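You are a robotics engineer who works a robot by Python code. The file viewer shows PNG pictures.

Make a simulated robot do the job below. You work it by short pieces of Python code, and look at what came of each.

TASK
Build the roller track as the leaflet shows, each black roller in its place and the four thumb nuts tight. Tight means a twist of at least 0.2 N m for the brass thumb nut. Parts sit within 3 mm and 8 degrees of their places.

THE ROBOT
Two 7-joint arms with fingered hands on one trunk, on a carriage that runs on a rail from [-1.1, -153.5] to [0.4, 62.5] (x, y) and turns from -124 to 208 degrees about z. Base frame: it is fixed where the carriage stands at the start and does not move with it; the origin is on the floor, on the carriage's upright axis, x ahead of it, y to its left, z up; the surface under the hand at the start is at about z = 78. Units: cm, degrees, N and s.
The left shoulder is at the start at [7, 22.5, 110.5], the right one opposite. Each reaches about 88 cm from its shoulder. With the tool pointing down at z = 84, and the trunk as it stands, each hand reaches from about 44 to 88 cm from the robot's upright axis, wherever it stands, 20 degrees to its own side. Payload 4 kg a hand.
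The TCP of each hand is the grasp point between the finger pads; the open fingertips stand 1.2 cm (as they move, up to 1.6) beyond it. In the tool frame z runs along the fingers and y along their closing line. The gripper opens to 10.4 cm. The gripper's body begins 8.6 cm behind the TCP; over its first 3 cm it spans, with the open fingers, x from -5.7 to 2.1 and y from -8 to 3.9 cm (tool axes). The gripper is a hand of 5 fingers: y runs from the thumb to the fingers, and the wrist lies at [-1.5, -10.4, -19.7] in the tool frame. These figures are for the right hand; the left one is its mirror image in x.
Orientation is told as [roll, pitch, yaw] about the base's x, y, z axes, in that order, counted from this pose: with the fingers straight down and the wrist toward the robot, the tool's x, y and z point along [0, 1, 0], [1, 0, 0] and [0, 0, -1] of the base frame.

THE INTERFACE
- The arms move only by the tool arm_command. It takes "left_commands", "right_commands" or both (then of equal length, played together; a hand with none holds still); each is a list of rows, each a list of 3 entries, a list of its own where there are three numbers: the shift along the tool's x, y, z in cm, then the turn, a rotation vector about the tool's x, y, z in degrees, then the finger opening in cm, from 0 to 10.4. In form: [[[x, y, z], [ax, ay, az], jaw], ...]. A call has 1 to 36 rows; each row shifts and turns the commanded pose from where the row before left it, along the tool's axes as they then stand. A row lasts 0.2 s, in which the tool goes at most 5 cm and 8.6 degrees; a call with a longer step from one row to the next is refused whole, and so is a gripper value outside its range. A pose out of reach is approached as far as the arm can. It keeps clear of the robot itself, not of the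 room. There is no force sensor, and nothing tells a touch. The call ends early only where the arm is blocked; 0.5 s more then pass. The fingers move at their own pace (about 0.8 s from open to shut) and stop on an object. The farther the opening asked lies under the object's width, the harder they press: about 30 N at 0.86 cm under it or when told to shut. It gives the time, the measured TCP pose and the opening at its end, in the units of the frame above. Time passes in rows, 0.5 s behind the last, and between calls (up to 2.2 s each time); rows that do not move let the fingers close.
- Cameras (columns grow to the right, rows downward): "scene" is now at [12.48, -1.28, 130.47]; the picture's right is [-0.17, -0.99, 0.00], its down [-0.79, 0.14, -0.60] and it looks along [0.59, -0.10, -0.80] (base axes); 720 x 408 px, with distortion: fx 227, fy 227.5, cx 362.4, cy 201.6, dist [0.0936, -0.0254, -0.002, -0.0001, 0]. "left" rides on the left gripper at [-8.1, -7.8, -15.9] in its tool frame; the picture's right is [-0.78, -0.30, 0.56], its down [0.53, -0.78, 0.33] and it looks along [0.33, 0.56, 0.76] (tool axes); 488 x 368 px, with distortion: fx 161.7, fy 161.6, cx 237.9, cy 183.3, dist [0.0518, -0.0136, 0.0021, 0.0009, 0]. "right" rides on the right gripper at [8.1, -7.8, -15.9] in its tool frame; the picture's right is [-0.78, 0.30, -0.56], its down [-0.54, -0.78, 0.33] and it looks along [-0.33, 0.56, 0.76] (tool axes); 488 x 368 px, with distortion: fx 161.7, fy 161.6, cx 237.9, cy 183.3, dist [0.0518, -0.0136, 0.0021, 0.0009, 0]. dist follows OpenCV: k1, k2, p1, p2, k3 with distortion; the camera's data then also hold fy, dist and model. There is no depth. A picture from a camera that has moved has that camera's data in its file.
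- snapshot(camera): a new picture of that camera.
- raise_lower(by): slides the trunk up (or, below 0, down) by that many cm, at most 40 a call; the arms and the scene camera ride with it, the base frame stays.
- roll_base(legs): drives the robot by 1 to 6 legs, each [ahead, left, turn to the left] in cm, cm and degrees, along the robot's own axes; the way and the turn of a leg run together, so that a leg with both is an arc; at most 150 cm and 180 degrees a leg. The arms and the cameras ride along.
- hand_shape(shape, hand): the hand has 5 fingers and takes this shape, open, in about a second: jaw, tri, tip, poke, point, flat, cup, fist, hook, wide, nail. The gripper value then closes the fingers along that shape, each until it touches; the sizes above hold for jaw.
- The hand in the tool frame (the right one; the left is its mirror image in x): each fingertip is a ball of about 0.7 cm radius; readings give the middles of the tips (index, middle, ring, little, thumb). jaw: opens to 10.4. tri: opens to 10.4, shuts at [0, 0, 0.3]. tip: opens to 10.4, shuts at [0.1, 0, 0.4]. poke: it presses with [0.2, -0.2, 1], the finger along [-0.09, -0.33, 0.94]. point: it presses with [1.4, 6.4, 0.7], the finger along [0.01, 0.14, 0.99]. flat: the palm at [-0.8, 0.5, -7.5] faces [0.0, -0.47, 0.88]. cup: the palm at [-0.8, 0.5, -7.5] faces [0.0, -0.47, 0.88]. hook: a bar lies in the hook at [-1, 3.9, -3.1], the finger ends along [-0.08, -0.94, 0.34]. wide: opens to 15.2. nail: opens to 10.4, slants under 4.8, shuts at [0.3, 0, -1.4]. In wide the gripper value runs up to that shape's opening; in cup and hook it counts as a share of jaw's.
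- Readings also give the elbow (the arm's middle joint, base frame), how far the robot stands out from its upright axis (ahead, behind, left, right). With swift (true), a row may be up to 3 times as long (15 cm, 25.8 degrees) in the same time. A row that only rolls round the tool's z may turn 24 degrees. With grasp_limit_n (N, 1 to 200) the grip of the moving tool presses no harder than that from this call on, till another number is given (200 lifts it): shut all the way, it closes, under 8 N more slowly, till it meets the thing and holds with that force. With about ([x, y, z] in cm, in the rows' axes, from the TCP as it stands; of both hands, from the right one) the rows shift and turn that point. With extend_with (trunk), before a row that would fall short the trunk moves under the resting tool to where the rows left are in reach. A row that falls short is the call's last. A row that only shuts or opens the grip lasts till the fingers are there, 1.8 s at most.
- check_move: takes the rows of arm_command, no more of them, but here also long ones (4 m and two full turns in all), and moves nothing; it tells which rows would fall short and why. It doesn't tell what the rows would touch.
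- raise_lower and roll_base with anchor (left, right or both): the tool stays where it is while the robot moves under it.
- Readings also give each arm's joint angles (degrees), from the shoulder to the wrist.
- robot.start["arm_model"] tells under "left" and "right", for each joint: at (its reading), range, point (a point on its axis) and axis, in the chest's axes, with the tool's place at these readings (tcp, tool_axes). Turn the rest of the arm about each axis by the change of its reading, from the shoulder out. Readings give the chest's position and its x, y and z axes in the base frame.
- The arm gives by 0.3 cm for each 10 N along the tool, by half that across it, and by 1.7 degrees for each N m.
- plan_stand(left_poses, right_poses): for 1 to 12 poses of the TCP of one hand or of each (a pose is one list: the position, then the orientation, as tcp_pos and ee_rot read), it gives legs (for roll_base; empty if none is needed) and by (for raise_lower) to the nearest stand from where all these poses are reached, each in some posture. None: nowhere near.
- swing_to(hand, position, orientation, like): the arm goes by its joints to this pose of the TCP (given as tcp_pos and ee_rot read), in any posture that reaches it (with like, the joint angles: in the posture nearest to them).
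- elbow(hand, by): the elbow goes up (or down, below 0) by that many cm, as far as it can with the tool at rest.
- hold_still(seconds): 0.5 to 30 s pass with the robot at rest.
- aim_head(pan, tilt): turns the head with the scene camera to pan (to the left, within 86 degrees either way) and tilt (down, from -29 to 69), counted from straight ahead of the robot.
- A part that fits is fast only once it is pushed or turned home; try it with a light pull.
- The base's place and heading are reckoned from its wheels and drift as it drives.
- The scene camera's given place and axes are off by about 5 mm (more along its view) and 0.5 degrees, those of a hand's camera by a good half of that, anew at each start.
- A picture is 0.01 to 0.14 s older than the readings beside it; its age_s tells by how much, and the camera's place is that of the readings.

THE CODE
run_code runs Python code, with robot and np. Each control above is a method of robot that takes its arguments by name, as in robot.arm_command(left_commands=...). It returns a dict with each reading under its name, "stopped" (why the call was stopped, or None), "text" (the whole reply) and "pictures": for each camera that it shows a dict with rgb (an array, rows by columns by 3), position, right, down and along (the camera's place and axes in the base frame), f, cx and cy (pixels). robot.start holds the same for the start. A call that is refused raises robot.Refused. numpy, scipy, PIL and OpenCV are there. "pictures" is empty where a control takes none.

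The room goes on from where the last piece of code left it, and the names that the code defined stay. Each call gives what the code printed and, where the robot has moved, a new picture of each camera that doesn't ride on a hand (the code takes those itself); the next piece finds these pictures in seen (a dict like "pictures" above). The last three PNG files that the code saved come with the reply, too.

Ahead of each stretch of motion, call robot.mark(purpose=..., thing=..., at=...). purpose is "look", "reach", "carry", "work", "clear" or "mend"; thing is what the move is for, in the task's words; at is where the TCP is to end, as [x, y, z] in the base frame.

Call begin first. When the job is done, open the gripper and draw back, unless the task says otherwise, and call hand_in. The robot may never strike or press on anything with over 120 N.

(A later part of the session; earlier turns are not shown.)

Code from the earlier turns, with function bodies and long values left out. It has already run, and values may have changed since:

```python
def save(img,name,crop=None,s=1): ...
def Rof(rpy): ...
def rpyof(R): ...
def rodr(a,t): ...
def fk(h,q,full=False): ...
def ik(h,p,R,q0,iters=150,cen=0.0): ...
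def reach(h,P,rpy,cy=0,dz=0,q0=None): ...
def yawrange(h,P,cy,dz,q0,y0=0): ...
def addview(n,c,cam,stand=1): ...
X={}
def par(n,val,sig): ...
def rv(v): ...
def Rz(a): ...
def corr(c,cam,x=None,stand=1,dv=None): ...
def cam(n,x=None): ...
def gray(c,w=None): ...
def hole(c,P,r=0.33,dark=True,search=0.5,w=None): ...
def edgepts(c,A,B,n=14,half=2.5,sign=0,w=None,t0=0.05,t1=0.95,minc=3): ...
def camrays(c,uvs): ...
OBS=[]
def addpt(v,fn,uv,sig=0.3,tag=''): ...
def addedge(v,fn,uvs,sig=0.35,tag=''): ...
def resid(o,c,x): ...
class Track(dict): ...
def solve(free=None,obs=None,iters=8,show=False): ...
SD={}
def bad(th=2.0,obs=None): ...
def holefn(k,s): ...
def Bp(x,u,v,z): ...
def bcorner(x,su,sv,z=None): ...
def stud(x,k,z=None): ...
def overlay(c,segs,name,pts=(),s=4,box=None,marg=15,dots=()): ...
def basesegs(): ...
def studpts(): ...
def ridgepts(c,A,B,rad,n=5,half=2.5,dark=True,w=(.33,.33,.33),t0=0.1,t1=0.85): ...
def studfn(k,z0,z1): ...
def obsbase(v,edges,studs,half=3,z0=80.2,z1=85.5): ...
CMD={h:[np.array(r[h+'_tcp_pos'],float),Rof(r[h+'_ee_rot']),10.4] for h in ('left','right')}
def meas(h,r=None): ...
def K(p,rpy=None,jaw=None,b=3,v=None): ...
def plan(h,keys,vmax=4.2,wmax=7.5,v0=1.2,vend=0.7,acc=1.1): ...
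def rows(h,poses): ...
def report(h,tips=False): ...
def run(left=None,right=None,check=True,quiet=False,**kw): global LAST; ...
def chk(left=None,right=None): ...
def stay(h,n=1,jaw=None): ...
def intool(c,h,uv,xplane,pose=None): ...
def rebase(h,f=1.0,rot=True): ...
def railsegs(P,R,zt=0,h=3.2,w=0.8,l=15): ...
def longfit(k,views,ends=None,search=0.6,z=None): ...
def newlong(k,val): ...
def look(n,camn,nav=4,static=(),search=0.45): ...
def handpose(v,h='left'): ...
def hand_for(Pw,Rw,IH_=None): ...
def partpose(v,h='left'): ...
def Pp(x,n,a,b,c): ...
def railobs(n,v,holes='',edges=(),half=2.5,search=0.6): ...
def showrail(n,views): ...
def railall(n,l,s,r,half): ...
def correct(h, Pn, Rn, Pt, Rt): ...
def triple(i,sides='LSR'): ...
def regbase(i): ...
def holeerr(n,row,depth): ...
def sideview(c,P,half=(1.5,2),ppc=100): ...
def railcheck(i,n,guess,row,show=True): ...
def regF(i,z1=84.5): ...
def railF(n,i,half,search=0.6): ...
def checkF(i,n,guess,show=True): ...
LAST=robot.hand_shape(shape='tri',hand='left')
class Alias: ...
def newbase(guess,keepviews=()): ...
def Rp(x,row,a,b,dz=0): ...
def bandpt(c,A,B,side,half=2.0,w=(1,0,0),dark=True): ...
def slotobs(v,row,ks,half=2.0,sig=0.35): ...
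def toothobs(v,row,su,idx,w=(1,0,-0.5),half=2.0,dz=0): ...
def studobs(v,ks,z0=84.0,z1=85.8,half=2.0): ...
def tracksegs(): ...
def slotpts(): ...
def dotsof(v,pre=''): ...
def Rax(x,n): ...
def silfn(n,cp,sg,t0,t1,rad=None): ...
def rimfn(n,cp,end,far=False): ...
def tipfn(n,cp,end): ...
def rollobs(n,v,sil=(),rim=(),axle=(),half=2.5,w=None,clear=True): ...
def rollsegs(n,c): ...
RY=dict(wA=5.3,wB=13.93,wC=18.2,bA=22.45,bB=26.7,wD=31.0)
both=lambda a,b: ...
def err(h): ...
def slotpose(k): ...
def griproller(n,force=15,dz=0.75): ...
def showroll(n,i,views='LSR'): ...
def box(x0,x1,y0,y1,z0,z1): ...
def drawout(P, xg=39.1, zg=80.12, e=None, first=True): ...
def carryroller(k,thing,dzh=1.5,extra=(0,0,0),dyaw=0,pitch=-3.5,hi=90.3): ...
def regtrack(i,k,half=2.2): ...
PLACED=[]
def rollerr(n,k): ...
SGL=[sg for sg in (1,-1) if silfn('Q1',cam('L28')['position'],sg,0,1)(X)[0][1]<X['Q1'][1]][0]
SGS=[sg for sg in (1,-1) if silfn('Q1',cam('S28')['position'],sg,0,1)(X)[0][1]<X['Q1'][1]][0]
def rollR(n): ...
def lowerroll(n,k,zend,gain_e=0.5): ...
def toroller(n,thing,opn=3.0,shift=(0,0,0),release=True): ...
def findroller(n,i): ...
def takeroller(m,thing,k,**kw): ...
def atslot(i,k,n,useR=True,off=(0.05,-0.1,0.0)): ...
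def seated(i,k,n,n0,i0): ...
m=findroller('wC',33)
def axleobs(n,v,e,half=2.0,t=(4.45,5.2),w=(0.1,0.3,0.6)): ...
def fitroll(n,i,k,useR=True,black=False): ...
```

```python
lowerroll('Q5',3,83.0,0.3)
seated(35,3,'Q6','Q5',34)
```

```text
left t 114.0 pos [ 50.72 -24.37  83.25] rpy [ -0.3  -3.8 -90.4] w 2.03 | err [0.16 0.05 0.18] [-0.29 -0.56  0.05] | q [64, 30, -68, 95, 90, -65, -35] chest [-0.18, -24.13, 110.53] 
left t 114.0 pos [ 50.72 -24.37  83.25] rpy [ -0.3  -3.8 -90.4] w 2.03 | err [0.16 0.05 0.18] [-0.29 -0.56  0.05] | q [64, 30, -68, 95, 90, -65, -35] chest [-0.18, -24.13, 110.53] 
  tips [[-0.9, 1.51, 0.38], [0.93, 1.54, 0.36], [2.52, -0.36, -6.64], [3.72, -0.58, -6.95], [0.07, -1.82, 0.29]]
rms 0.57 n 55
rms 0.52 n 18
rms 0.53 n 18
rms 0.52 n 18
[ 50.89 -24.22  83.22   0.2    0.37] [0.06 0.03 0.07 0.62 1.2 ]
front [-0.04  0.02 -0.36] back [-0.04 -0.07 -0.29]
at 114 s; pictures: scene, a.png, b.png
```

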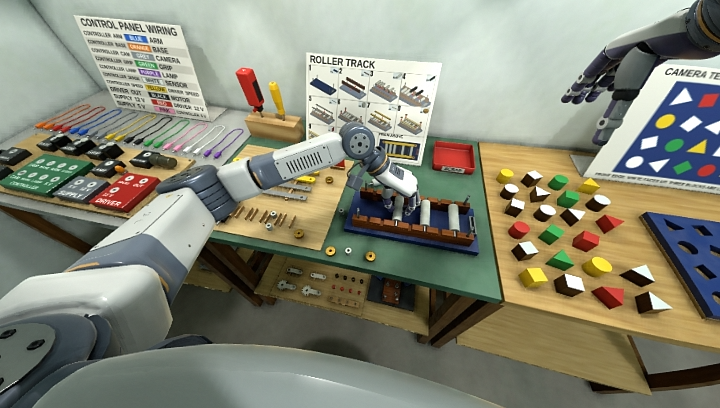

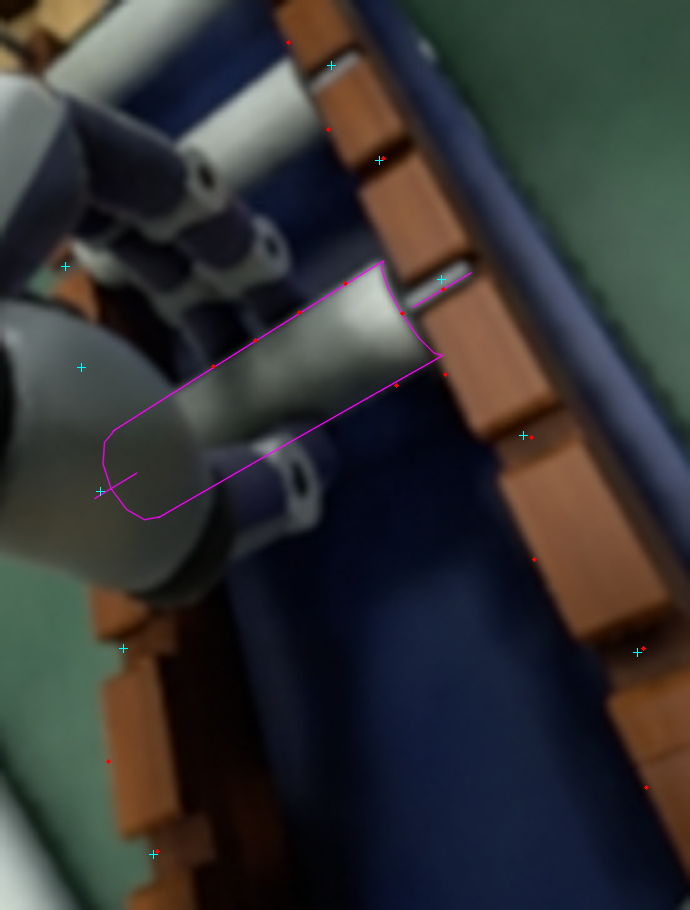

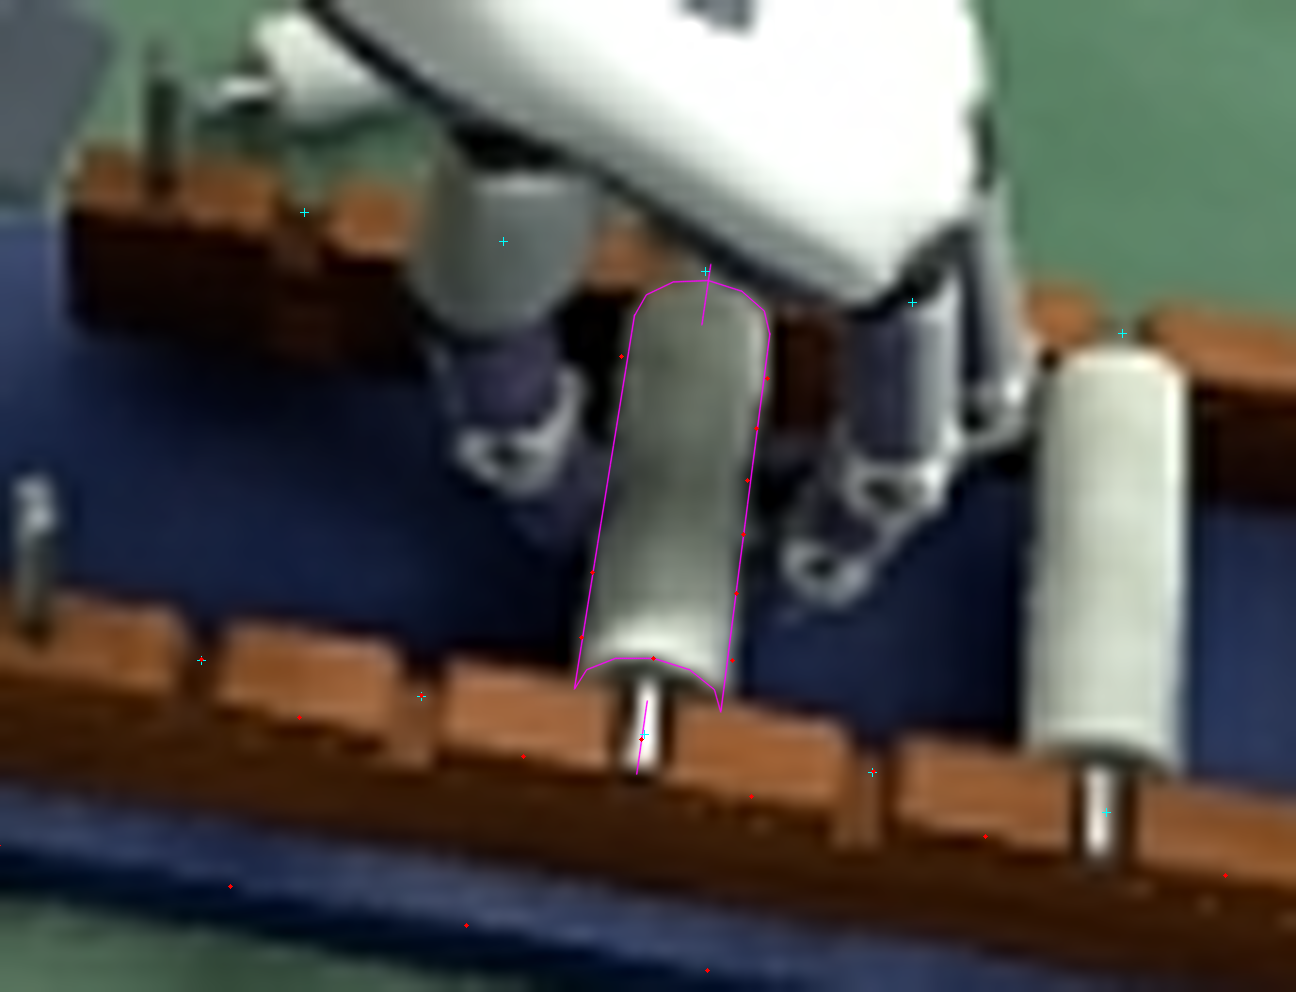

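```python
PLACED.append(3)
toroller('wD','fourth white roller');m=findroller('wD',36)
```

```text
20 rows: every row is in reach
left fingertips at the last pose, as now bent (base frame): [[42.7, 29.0, 83.2], [44.5, 29.0, 83.2], [46.1, 32.2, 89.3], [47.3, 32.4, 89.9], [43.6, 33.5, 83.0]]
left t 119.8 pos [43.76 31.34 83.24] rpy [  0.1  -3.4 -90.5] w 3.0 | err [ 0.35  0.12 -0.3 ] [ 0.1  -0.1  -0.09] | q [52, 75, -53, 58, 120, -99, -108] chest [-0.14, -24.24, 110.66] 
rms 0.92 n 4
rms 0.9 n 4
wD [43.59 31.24 79.97 -0.31  0.  ] -> [43.6  31.26 79.97 -0.23 -0.  ] [0.04 0.07 0.03 0.9  0.05]
at 120 s; pictures: scene, a.png, b.png
```

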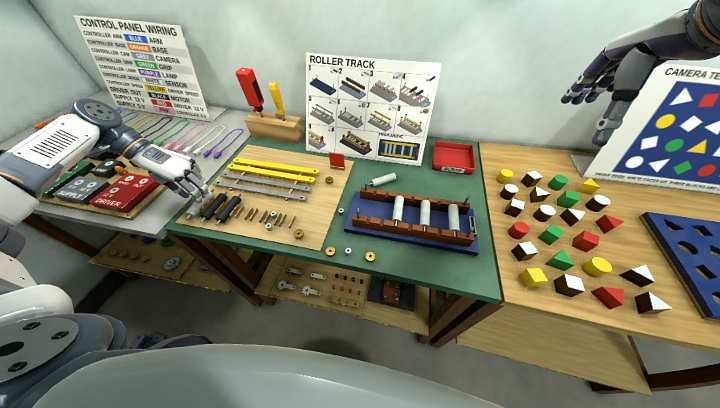

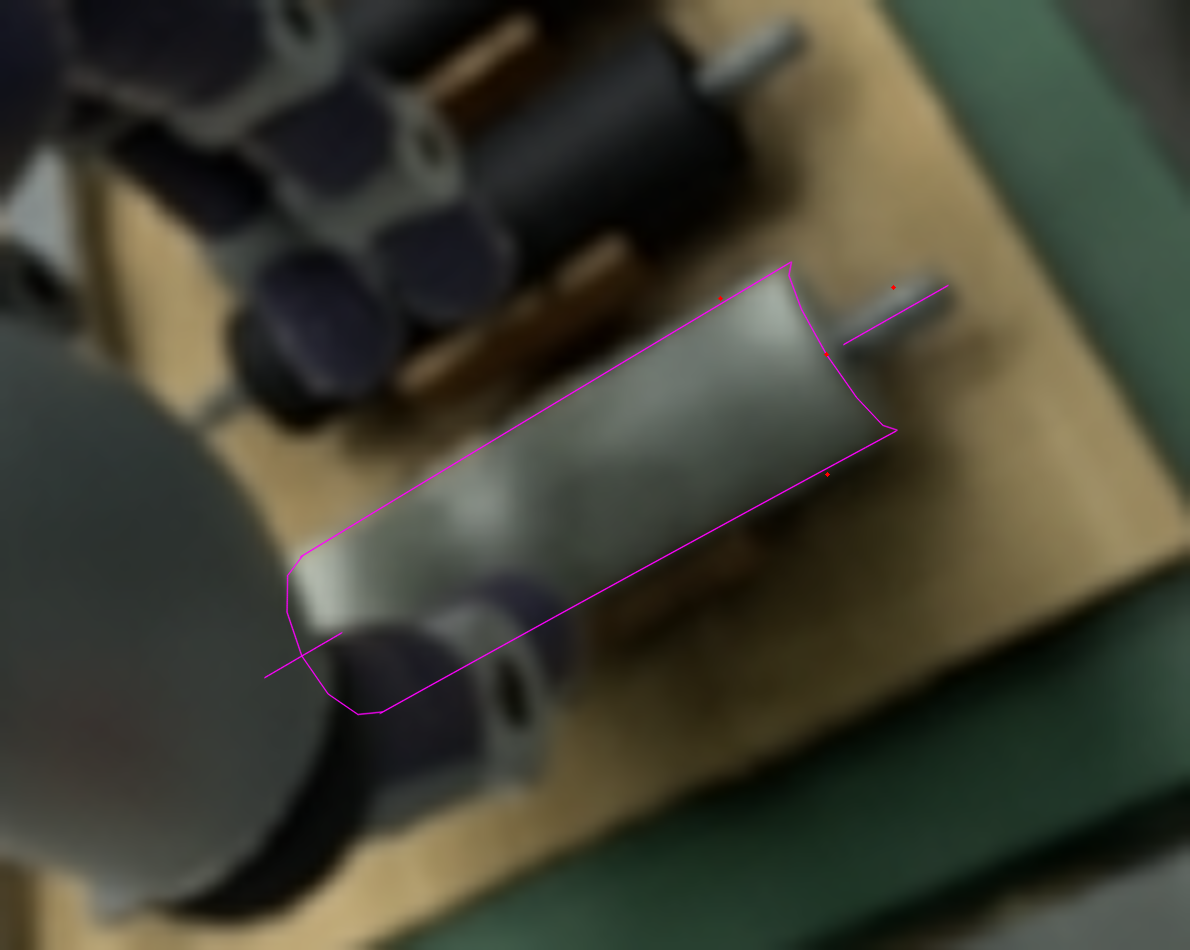

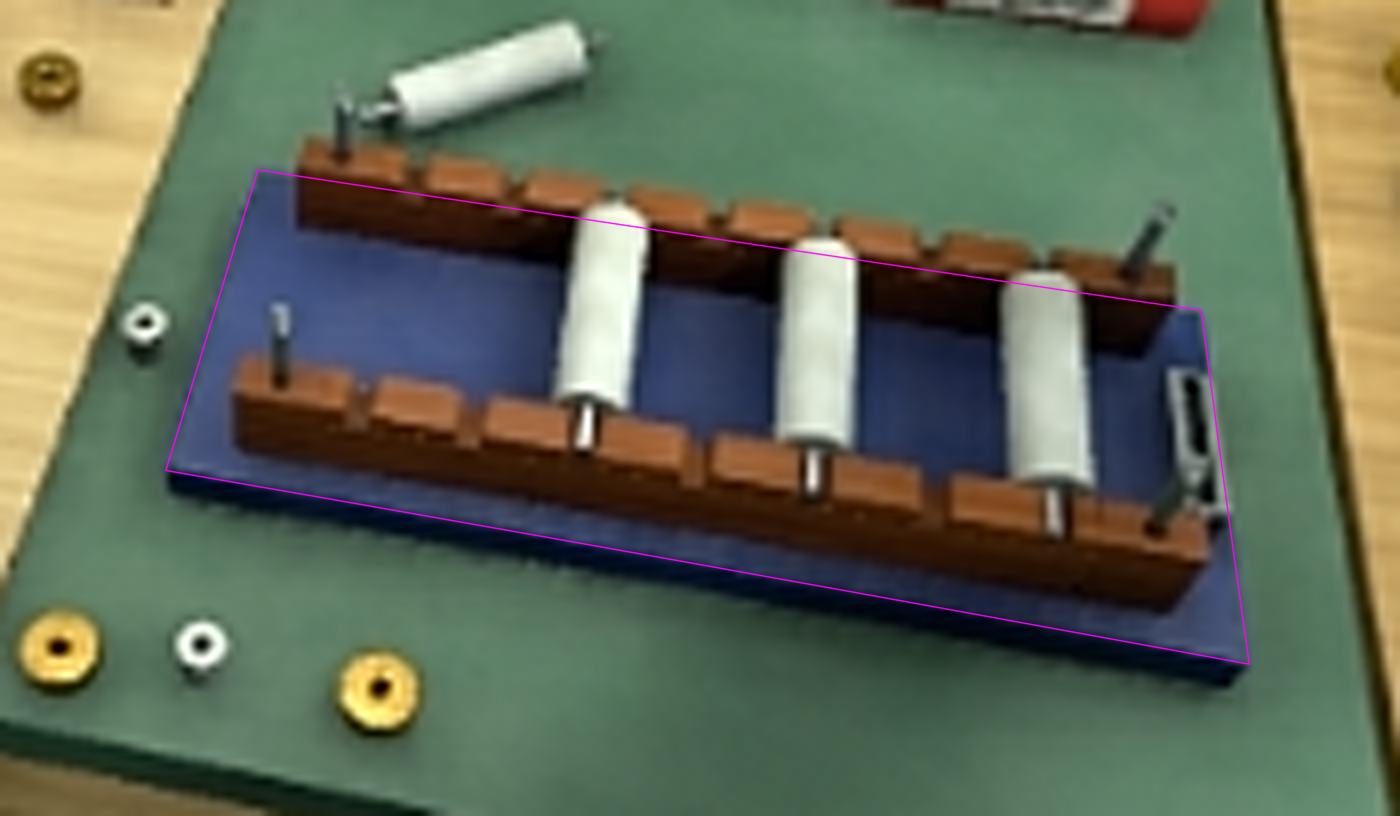

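```python
def takeroller(m,thing,k,xg=39.1,zg=80.1,**kw):
    P=X[m][:3].copy();robot.mark(purpose='work',thing=thing+': draw it out of its cradle',at=[xg,round(P[1],1),80.1])
    drawout(P,xg,zg,e=0.5*err('left')+0.5*np.array([0.15,-0.0,-0.22]))
    assert meas('left')[0][2]<80.3
    run(stay('left',1,0.0),grasp_limit_n=12,quiet=True);w=LAST['left_grip_width'];print('width',w);assert w>1.9
    carryroller(k,thing+' into slot %d'%k,**kw)
takeroller(m,'white roller',2,xg=38.85,zg=80.05,extra=(-0.08,-0.2,-0.1),dyaw=-0.8,pitch=-14)
atslot(37,2,'Q7',useR=False,off=(0.12,0.0,0.0))
```

```text
left t 124.1 pos [38.73 31.05 80.65] rpy [  0.6  -4.  -90.5] w 2.75 | err [ 0.13 -0.08  0.34] [-0.5  -0.59 -0.06] | q [41, 83, -54, 68, 129, -90, -112] chest [-0.26, -24.34, 110.61] 
left t 124.1 pos [38.73 31.05 80.65] rpy [  0.6  -4.  -90.5] w 2.75 | err [ 0.13 -0.08  0.34] [-0.5  -0.59 -0.06] | q [41, 83, -54, 68, 129, -90, -112] chest [-0.26, -24.34, 110.61] 
  tips [[-0.95, 2.13, 0.36], [0.95, 1.91, 0.35], [2.48, -0.67, -5.66], [3.72, -0.83, -6.24], [0.04, -2.18, 0.26]]
Traceback (most recent call last):
  File "code61", line 8, in <module>
    takeroller(m,'white roller',2,xg=38.85,zg=80.05,extra=(-0.08,-0.2,-0.1),dyaw=-0.8,pitch=-14)
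    ~~~~~~~~~~^^^^^^^^^^^^^^^^^^^^^^^^^^^^^^^^^^^^^^^^^^^^^^^^^^^^^^^^^^^^^^^^^^^^^^^^^^^^^^^^^^
  File "code61", line 5, in takeroller
    assert meas('left')[0][2]<80.3
           ^^^^^^^^^^^^^^^^^^^^^^^
AssertionError
at 124 s; pictures: scene
```

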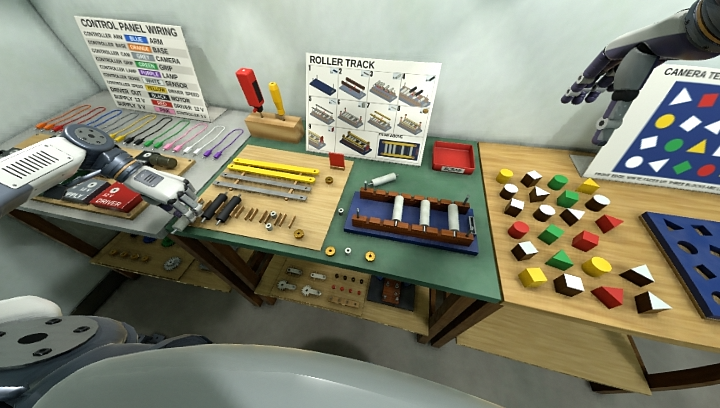

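```python
L38=look('L38','left');S38=look('S38','scene')
par('Q1',X[m]+[-4.75,0,0,0,0],[.5,.5,.15,5,2])
c=cam('L38');overlay(c,rollsegs('Q1',c)+rollsegs('bB',c),'a.png',s=None,marg=25)
c=cam('S38');overlay(c,rollsegs('Q1',c)+rollsegs('bB',c),'b.png',s=None,marg=25);
save(S38['rgb'],'c.png',(0,90,260,270),5)
```

```text
at 124 s; pictures: a.png, b.png, c.png
```

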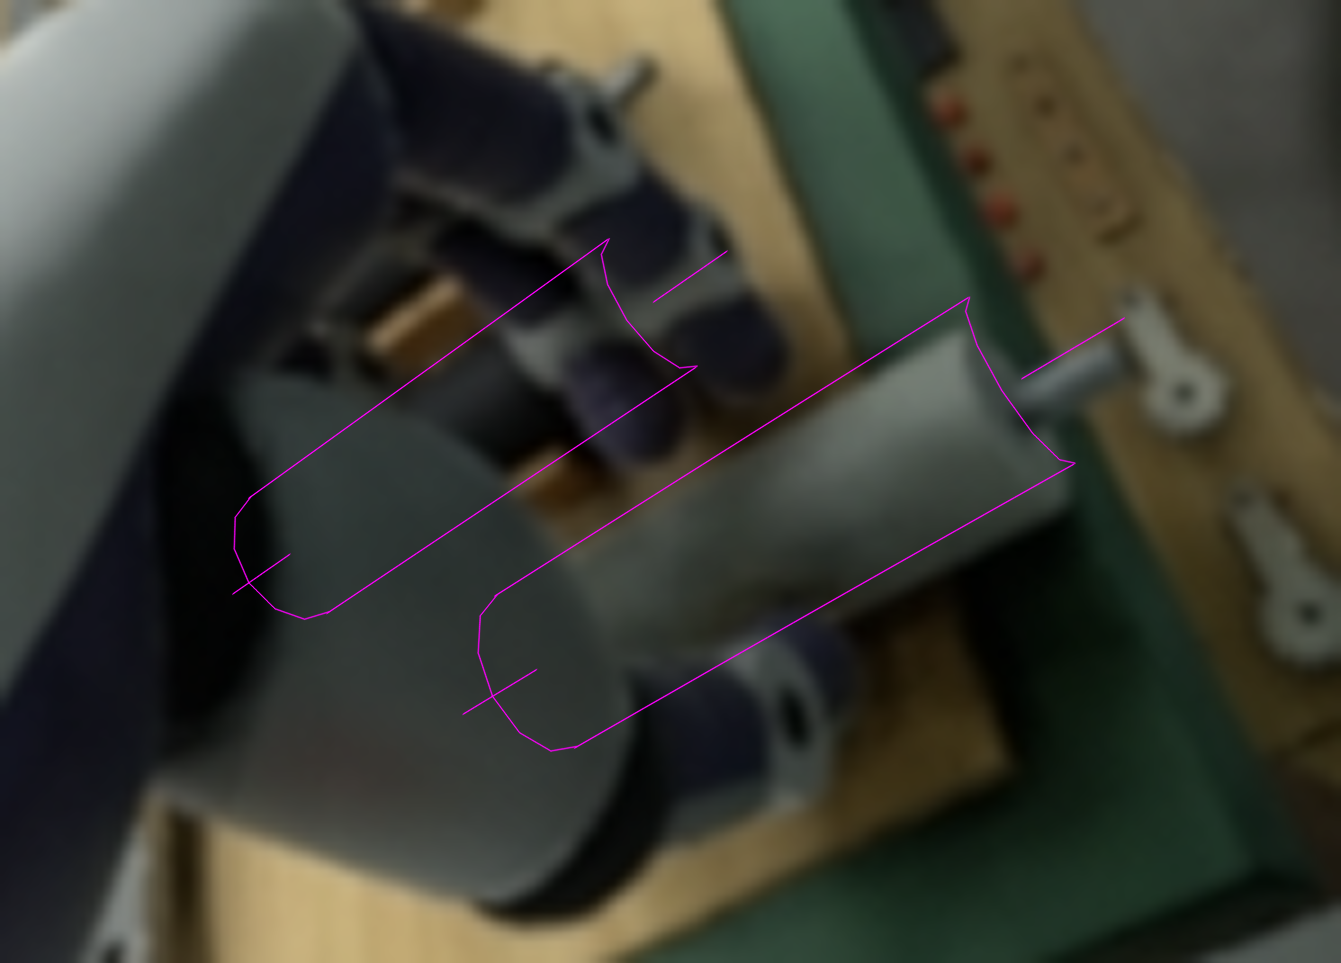

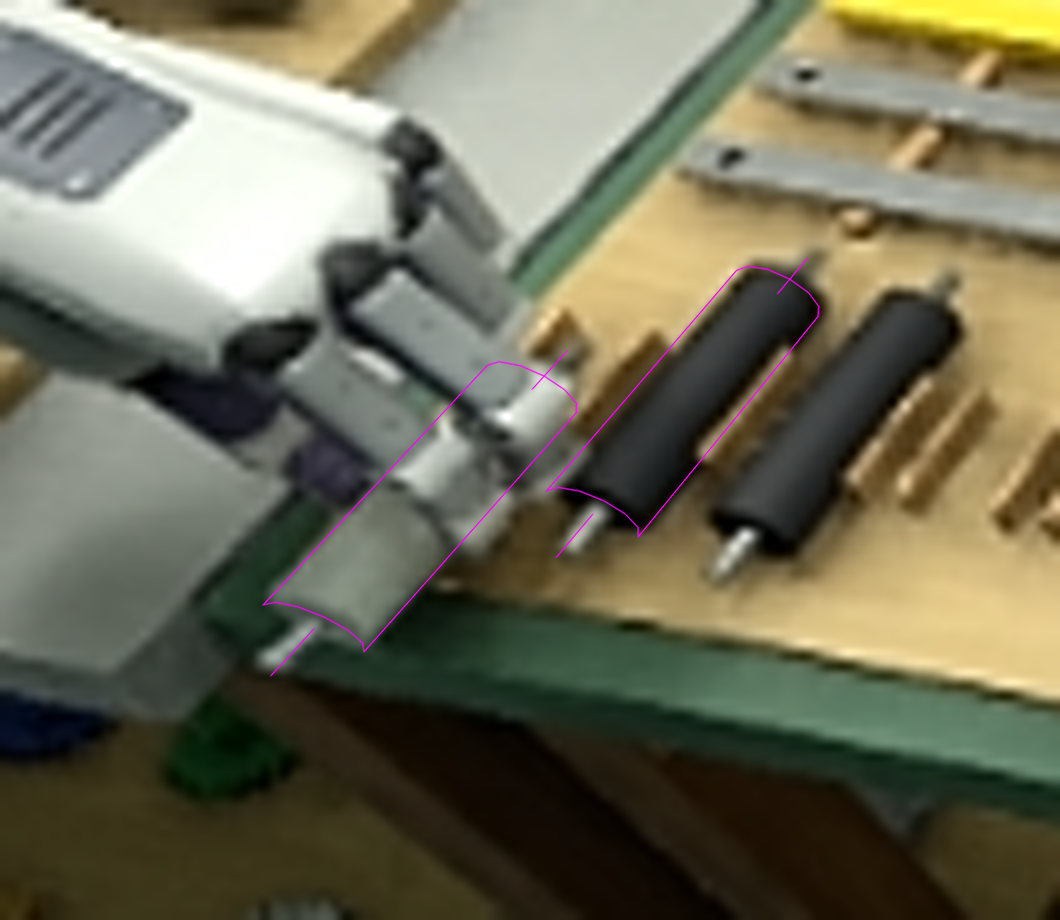

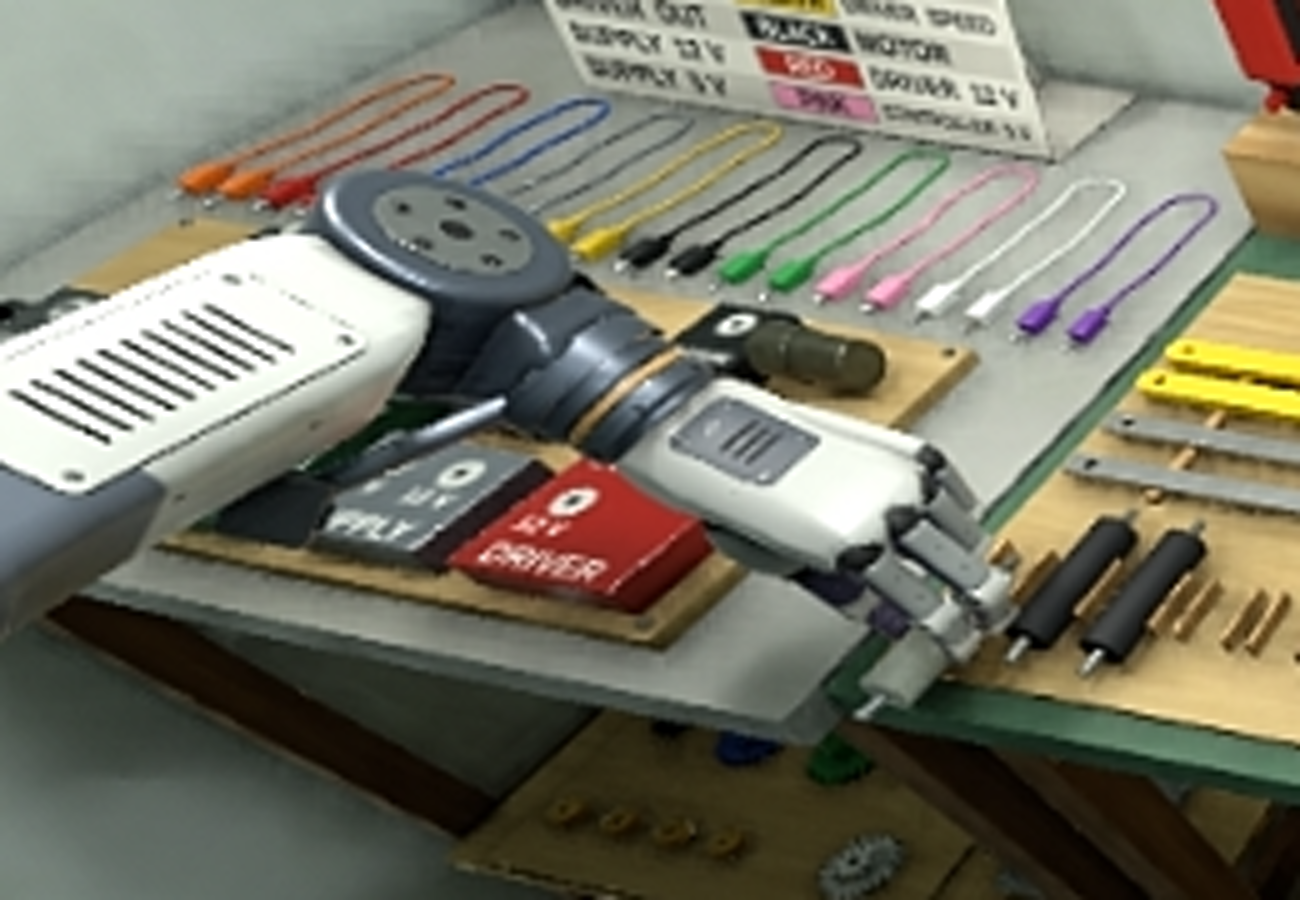

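```python
robot.mark(purpose='mend',thing='white roller: get the fingers past the black roller',at=[38.1,31.4,80.05])
p0=CMD['left'][0].copy();R_=CMD['left'][1]
run([(p0+[-0.15,0.1,0.45],R_,2.75),(p0+[-0.55,0.25,0.45],R_,2.75),(p0+[-0.68,0.28,0.15],R_,2.75),(p0+[-0.68,0.28,-0.03],R_,2.75)]);report('left',True)
L38=look('L38','left')
c=cam('L38');overlay(c,rollsegs('Q1',c)+rollsegs('bB',c),'a.png',s=None,marg=25);
```

```text
left t 125.3 pos [38.19 31.46 80.14] rpy [  0.   -3.7 -90.6] w 2.73 | err [ 0.27  0.05 -0.14] [-0.2  0.  -0.2] | q [39, 84, -54, 69, 130, -90, -113] chest [-0.19, -24.21, 110.74] 
left t 125.3 pos [38.19 31.46 80.14] rpy [  0.   -3.7 -90.6] w 2.73 | err [ 0.27  0.05 -0.14] [-0.2  0.  -0.2] | q [39, 84, -54, 69, 130, -90, -113] chest [-0.19, -24.21, 110.74] 
  tips [[-0.95, 2.13, 0.36], [0.78, 2.03, 0.43], [2.48, -0.67, -5.66], [3.72, -0.83, -6.24], [0.04, -2.18, 0.26]]
at 125 s; pictures: scene, a.png
```

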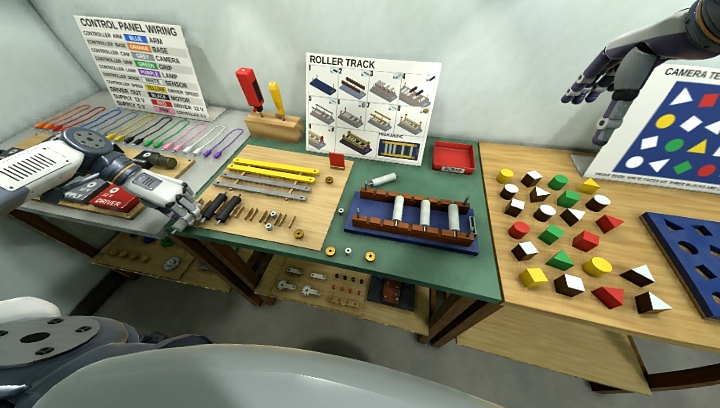

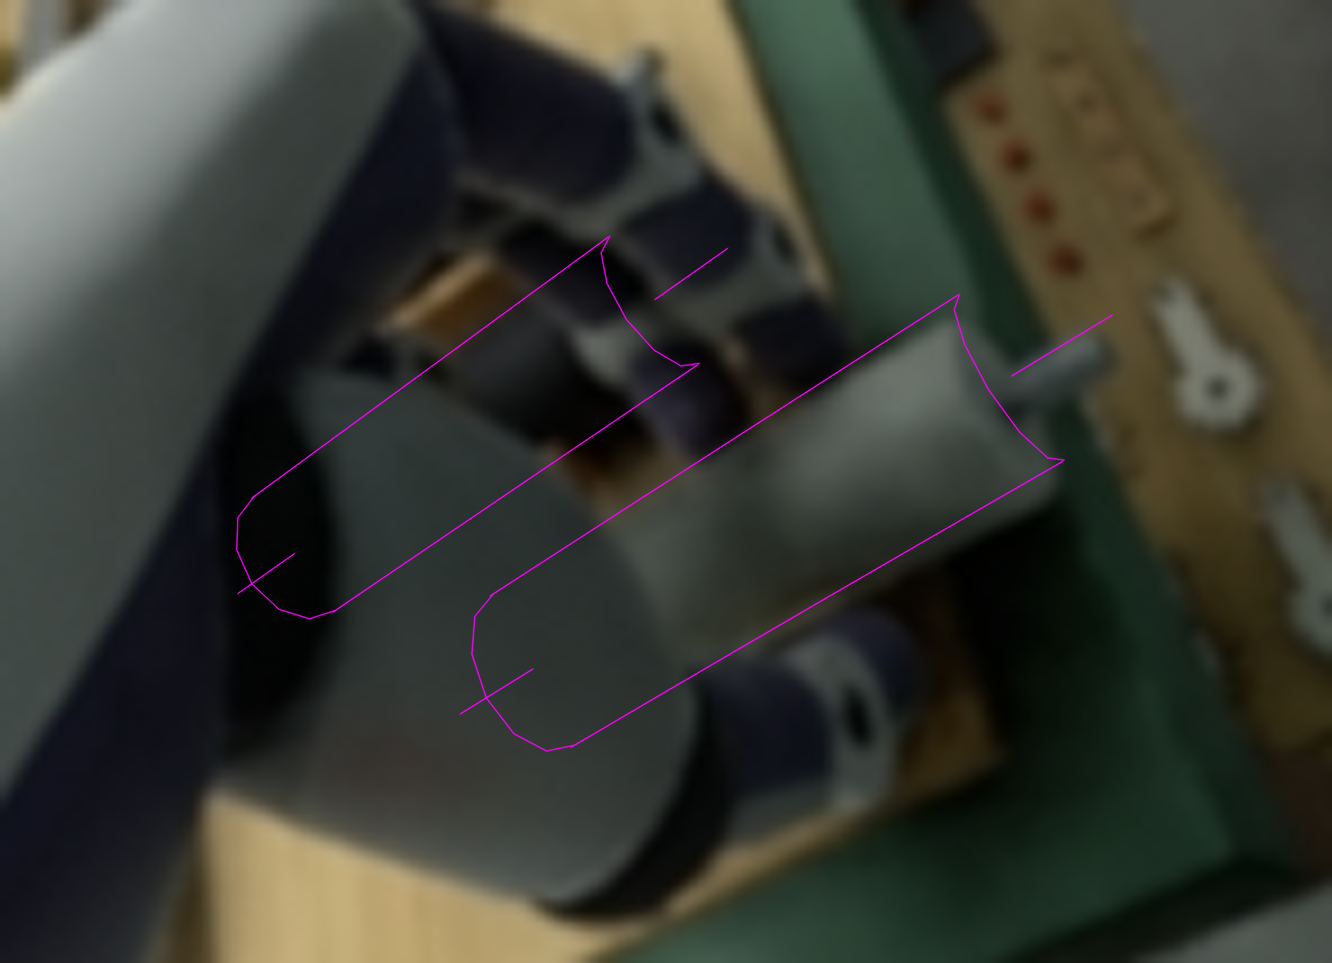

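```python
p0=CMD['left'][0].copy()
run([(p0+[0,0,-0.12],R_,2.75),(p0+[0,0,-0.12],R_,0.0)],grasp_limit_n=14);report('left',True);assert LAST['left_grip_width']>1.9
carryroller(2,'white roller into slot 2',extra=(-0.8,-0.2,0.0),dyaw=-0.8,pitch=-16)
atslot(39,2,'Q7',useR=False,off=(0.85,0.0,-0.05))
```

```text
left t 126.5 pos [38.17 31.45 80.05] rpy [  0.2  -3.6 -90.5] w 1.81 | err [ 0.25  0.04 -0.11] [-0.1  -0.2  -0.09] | q [39, 84, -54, 68, 130, -90, -114] chest [-0.19, -24.23, 110.74] 
left t 126.5 pos [38.17 31.45 80.05] rpy [  0.2  -3.6 -90.5] w 1.81 | err [ 0.25  0.04 -0.11] [-0.1  -0.2  -0.09] | q [39, 84, -54, 68, 130, -90, -114] chest [-0.19, -24.23, 110.74] 
  tips [[-0.89, 1.56, 0.37], [0.91, 1.64, 0.42], [2.32, -0.79, -6.04], [3.54, -0.83, -6.6], [-0.09, -1.73, 0.34]]
Traceback (most recent call last):
  File "code64", line 3, in <module>
    run([(p0+[0,0,-0.12],R_,2.75),(p0+[0,0,-0.12],R_,0.0)],grasp_limit_n=14);report('left',True);assert LAST['left_grip_width']>1.9
                                                                                                        ^^^^^^^^^^^^^^^^^^^^^^^^^^^
AssertionError
at 127 s; pictures: scene
```

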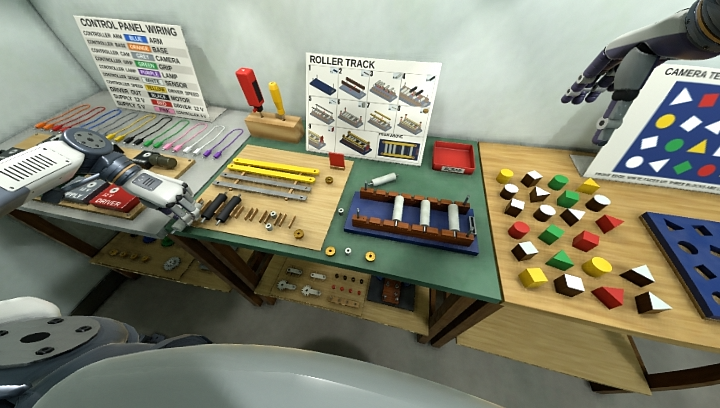

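```python
robot.mark(purpose='carry',thing='white roller into slot 2',at=[round(float(a),1) for a in slotpose(2)])
p0=CMD['left'][0].copy()
run(plan('left',[K(p0+[0,0,2.0])],vmax=0.9,v0=0.4,vend=0.9,acc=0.3));report('left',True)
assert LAST['left_grip_width']>1.7
carryroller(2,'white roller into slot 2',extra=(-0.8,-0.2,0.0),dyaw=-0.8,pitch=-16)
atslot(39,2,'Q7',useR=False,off=(0.85,0.0,-0.05))
```

```text
left t 127.7 pos [38.13 31.4  82.14] rpy [  0.2  -3.6 -90.5] w 1.77 | err [ 0.21 -0.01 -0.02] [-0.1  -0.2  -0.09] | q [40, 86, -53, 70, 130, -91, -112] chest [-0.19, -24.22, 110.74] 
left t 127.7 pos [38.13 31.4  82.14] rpy [  0.2  -3.6 -90.5] w 1.77 | err [ 0.21 -0.01 -0.02] [-0.1  -0.2  -0.09] | q [40, 86, -53, 70, 130, -91, -112] chest [-0.19, -24.22, 110.74] 
  tips [[-0.89, 1.56, 0.37], [0.78, 1.69, 0.38], [2.49, -0.53, -6.5], [3.66, -0.5, -7.1], [-0.09, -1.73, 0.34]]
20 rows: every row is in reach
left fingertips at the last pose, as now bent (base frame): [[49.1, -22.4, 85.3], [50.8, -22.4, 85.3], [52.5, -18.5, 91.3], [53.7, -18.3, 91.9], [50.0, -19.2, 84.5]]
left t 132.1 pos [ 50.02 -20.74  85.33] rpy [  0.1 -16.  -90.3] w 1.76 | err [ 0.13 -0.03  0.11] [-0.   -0.1  -0.11] | q [58, 39, -62, 99, 102, -59, -46] chest [-0.18, -24.23, 110.73] 
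left t 132.1 pos [ 50.02 -20.74  85.33] rpy [  0.1 -16.  -90.3] w 1.76 | err [ 0.13 -0.03  0.11] [-0.   -0.1  -0.11] | q [58, 39, -62, 99, 102, -59, -46] chest [-0.18, -24.23, 110.73] 
  tips [[-0.89, 1.56, 0.37], [0.78, 1.69, 0.38], [2.49, -0.53, -6.5], [3.66, -0.5, -7.1], [-0.09, -1.73, 0.34]]
rms 0.41 n 49
rms 1.7 n 17
rms 1.15 n 15
rms 1.17 n 16
[ 50.74 -20.86  85.29  -2.    -1.04] [0.05 0.04 0.05 0.73 0.99]
front [-0.14 -0.01  1.84] back [-0.15 -0.48  1.65]
at 132 s; pictures: scene, a.png, b.png, c.png
```

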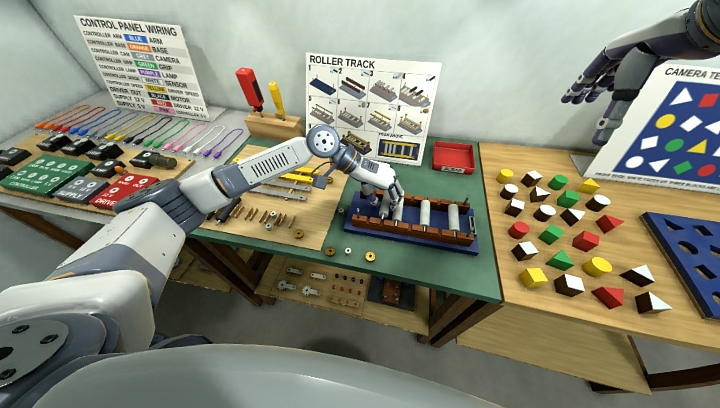

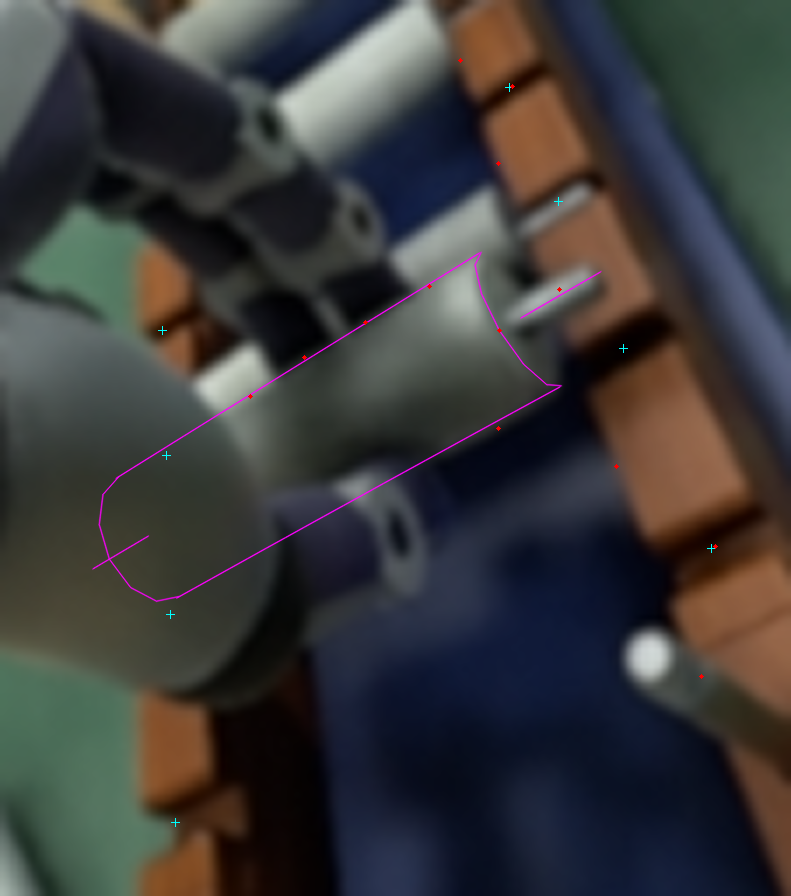

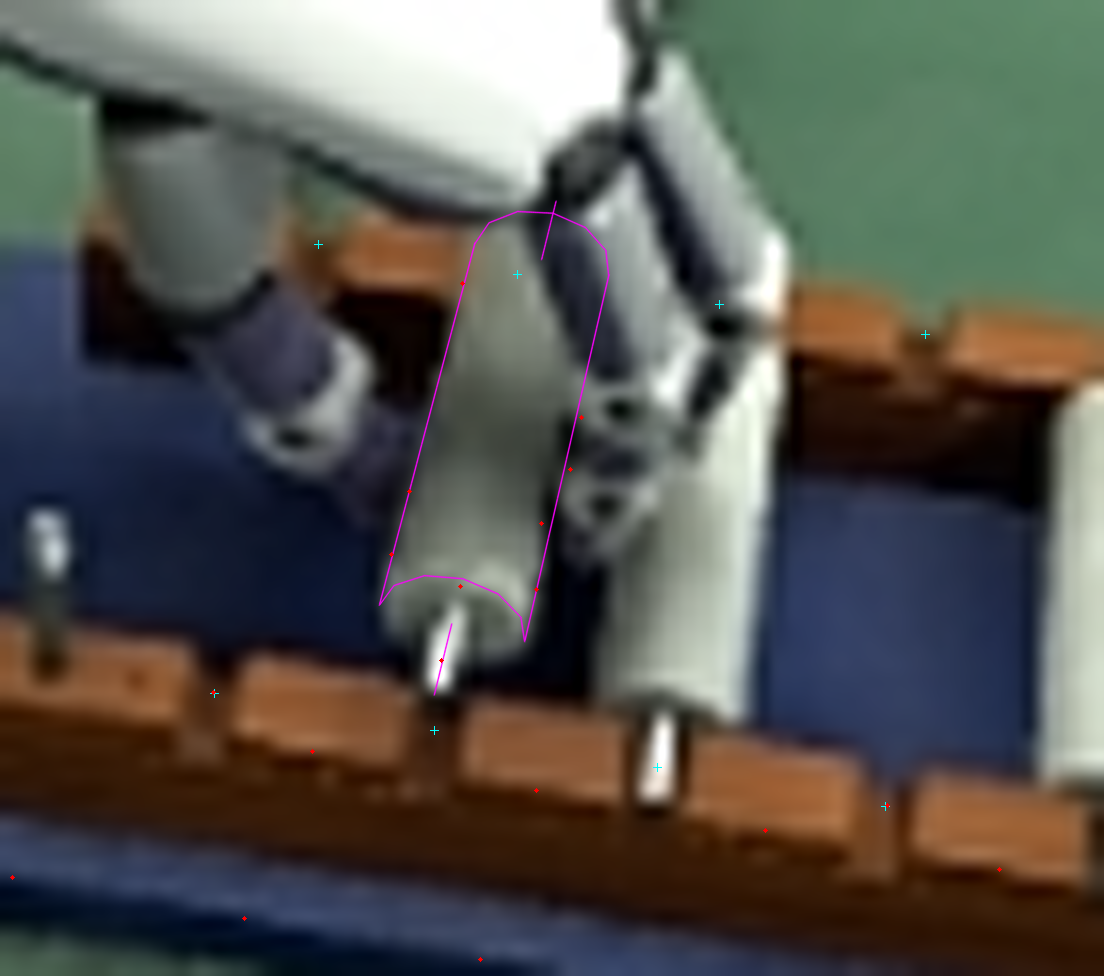

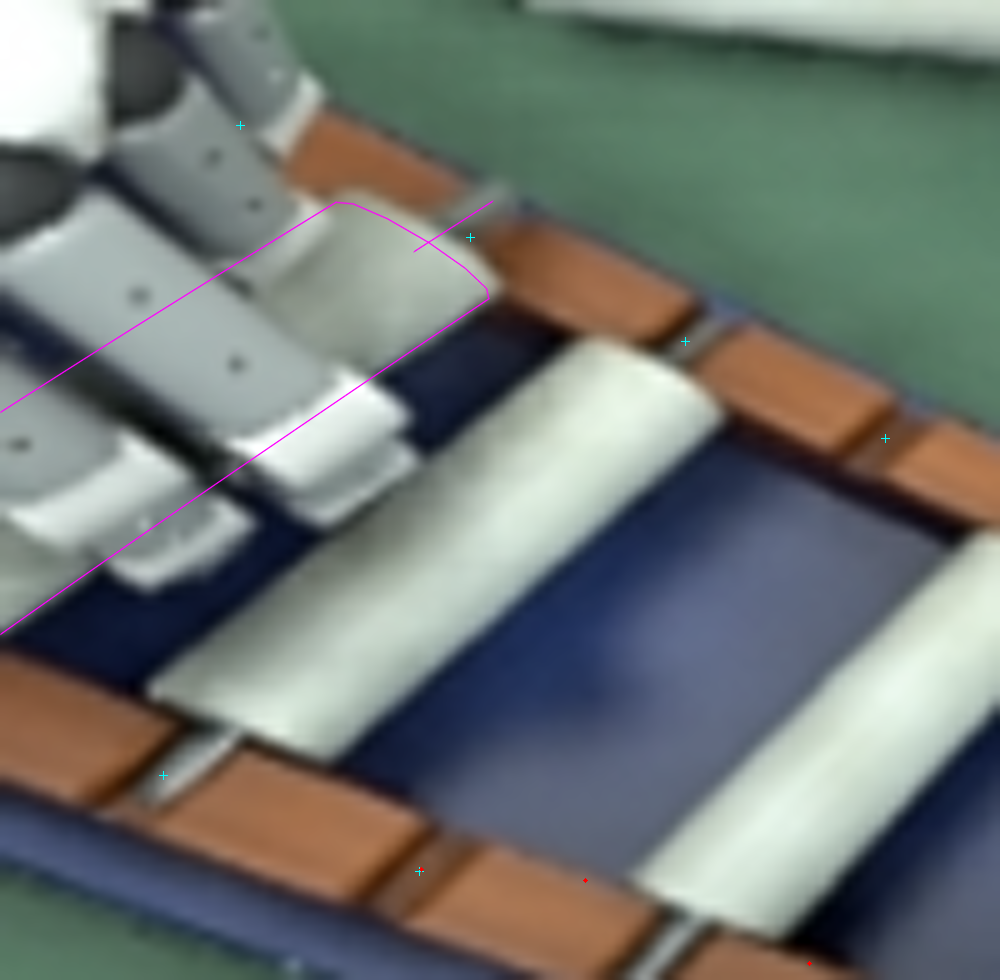

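```python
SGR=[sg for sg in (1,-1) if silfn('Q7',cam('R39')['position'],sg,0,1)(X)[0][1]<X['Q7'][1]][0]
def fitroll2(n,i,k):
    for half in (2.5,1.8,1.3):
        rollobs(n,'L%d'%i,[(-SGL,-3.7,-2.0),(SGL,-3.7,1.4)],[-1],[],half=half);axleobs(n,'L%d'%i,-1,half+0.5)
        rollobs(n,'S%d'%i,[(SGS,-3.8,-2.8),(-SGS,-3.7,-1.5),(-SGS,1.2,3.7)],[-1],[],half=min(half,1.8));axleobs(n,'S%d'%i,-1)
        rollobs(n,'R%d'%i,[(SGR,2.2,3.8),(SGR,-3.9,-3.0)],[1],[],half=min(half,2));axleobs(n,'R%d'%i,1)
        solve(free=[n],obs=[o for o in OBS if o[5].startswith(n+'_')])
    print(X[n],SD[n]);rollerr(n,k)
fitroll2('Q7',39,2);showroll('Q7',39)
for o in OBS:
    if o[5].startswith('Q7'): print(o[0],o[5],resid(o,cam(o[0]),X))
```

```text
rms 1.42 n 17
rms 1.28 n 17
rms 1.25 n 17
[ 50.83 -20.84  85.32  -1.12   0.4 ] [0.04 0.03 0.04 0.42 0.67]
front [-0.06 -0.07  1.74] back [-0.07 -0.39  1.81]
L39 Q7_s-1 [-0.97]
L39 Q7_s1 [-0.24  0.14  0.41 -0.19]
L39 Q7_rim-1 [0.08]
L39 Q7_axle [-0.46]
S39 Q7_s1 [-0.16]
S39 Q7_s-1 [-0.21 -0.06]
S39 Q7_s-1 [0.17 0.14]
S39 Q7_rim-1 [0.47]
S39 Q7_axle [0.2]
R39 Q7_s1 [0.81]
R39 Q7_rim1 [-0.85]
R39 Q7_axle [-0.22]
at 132 s; pictures: a.png, b.png, c.png
```

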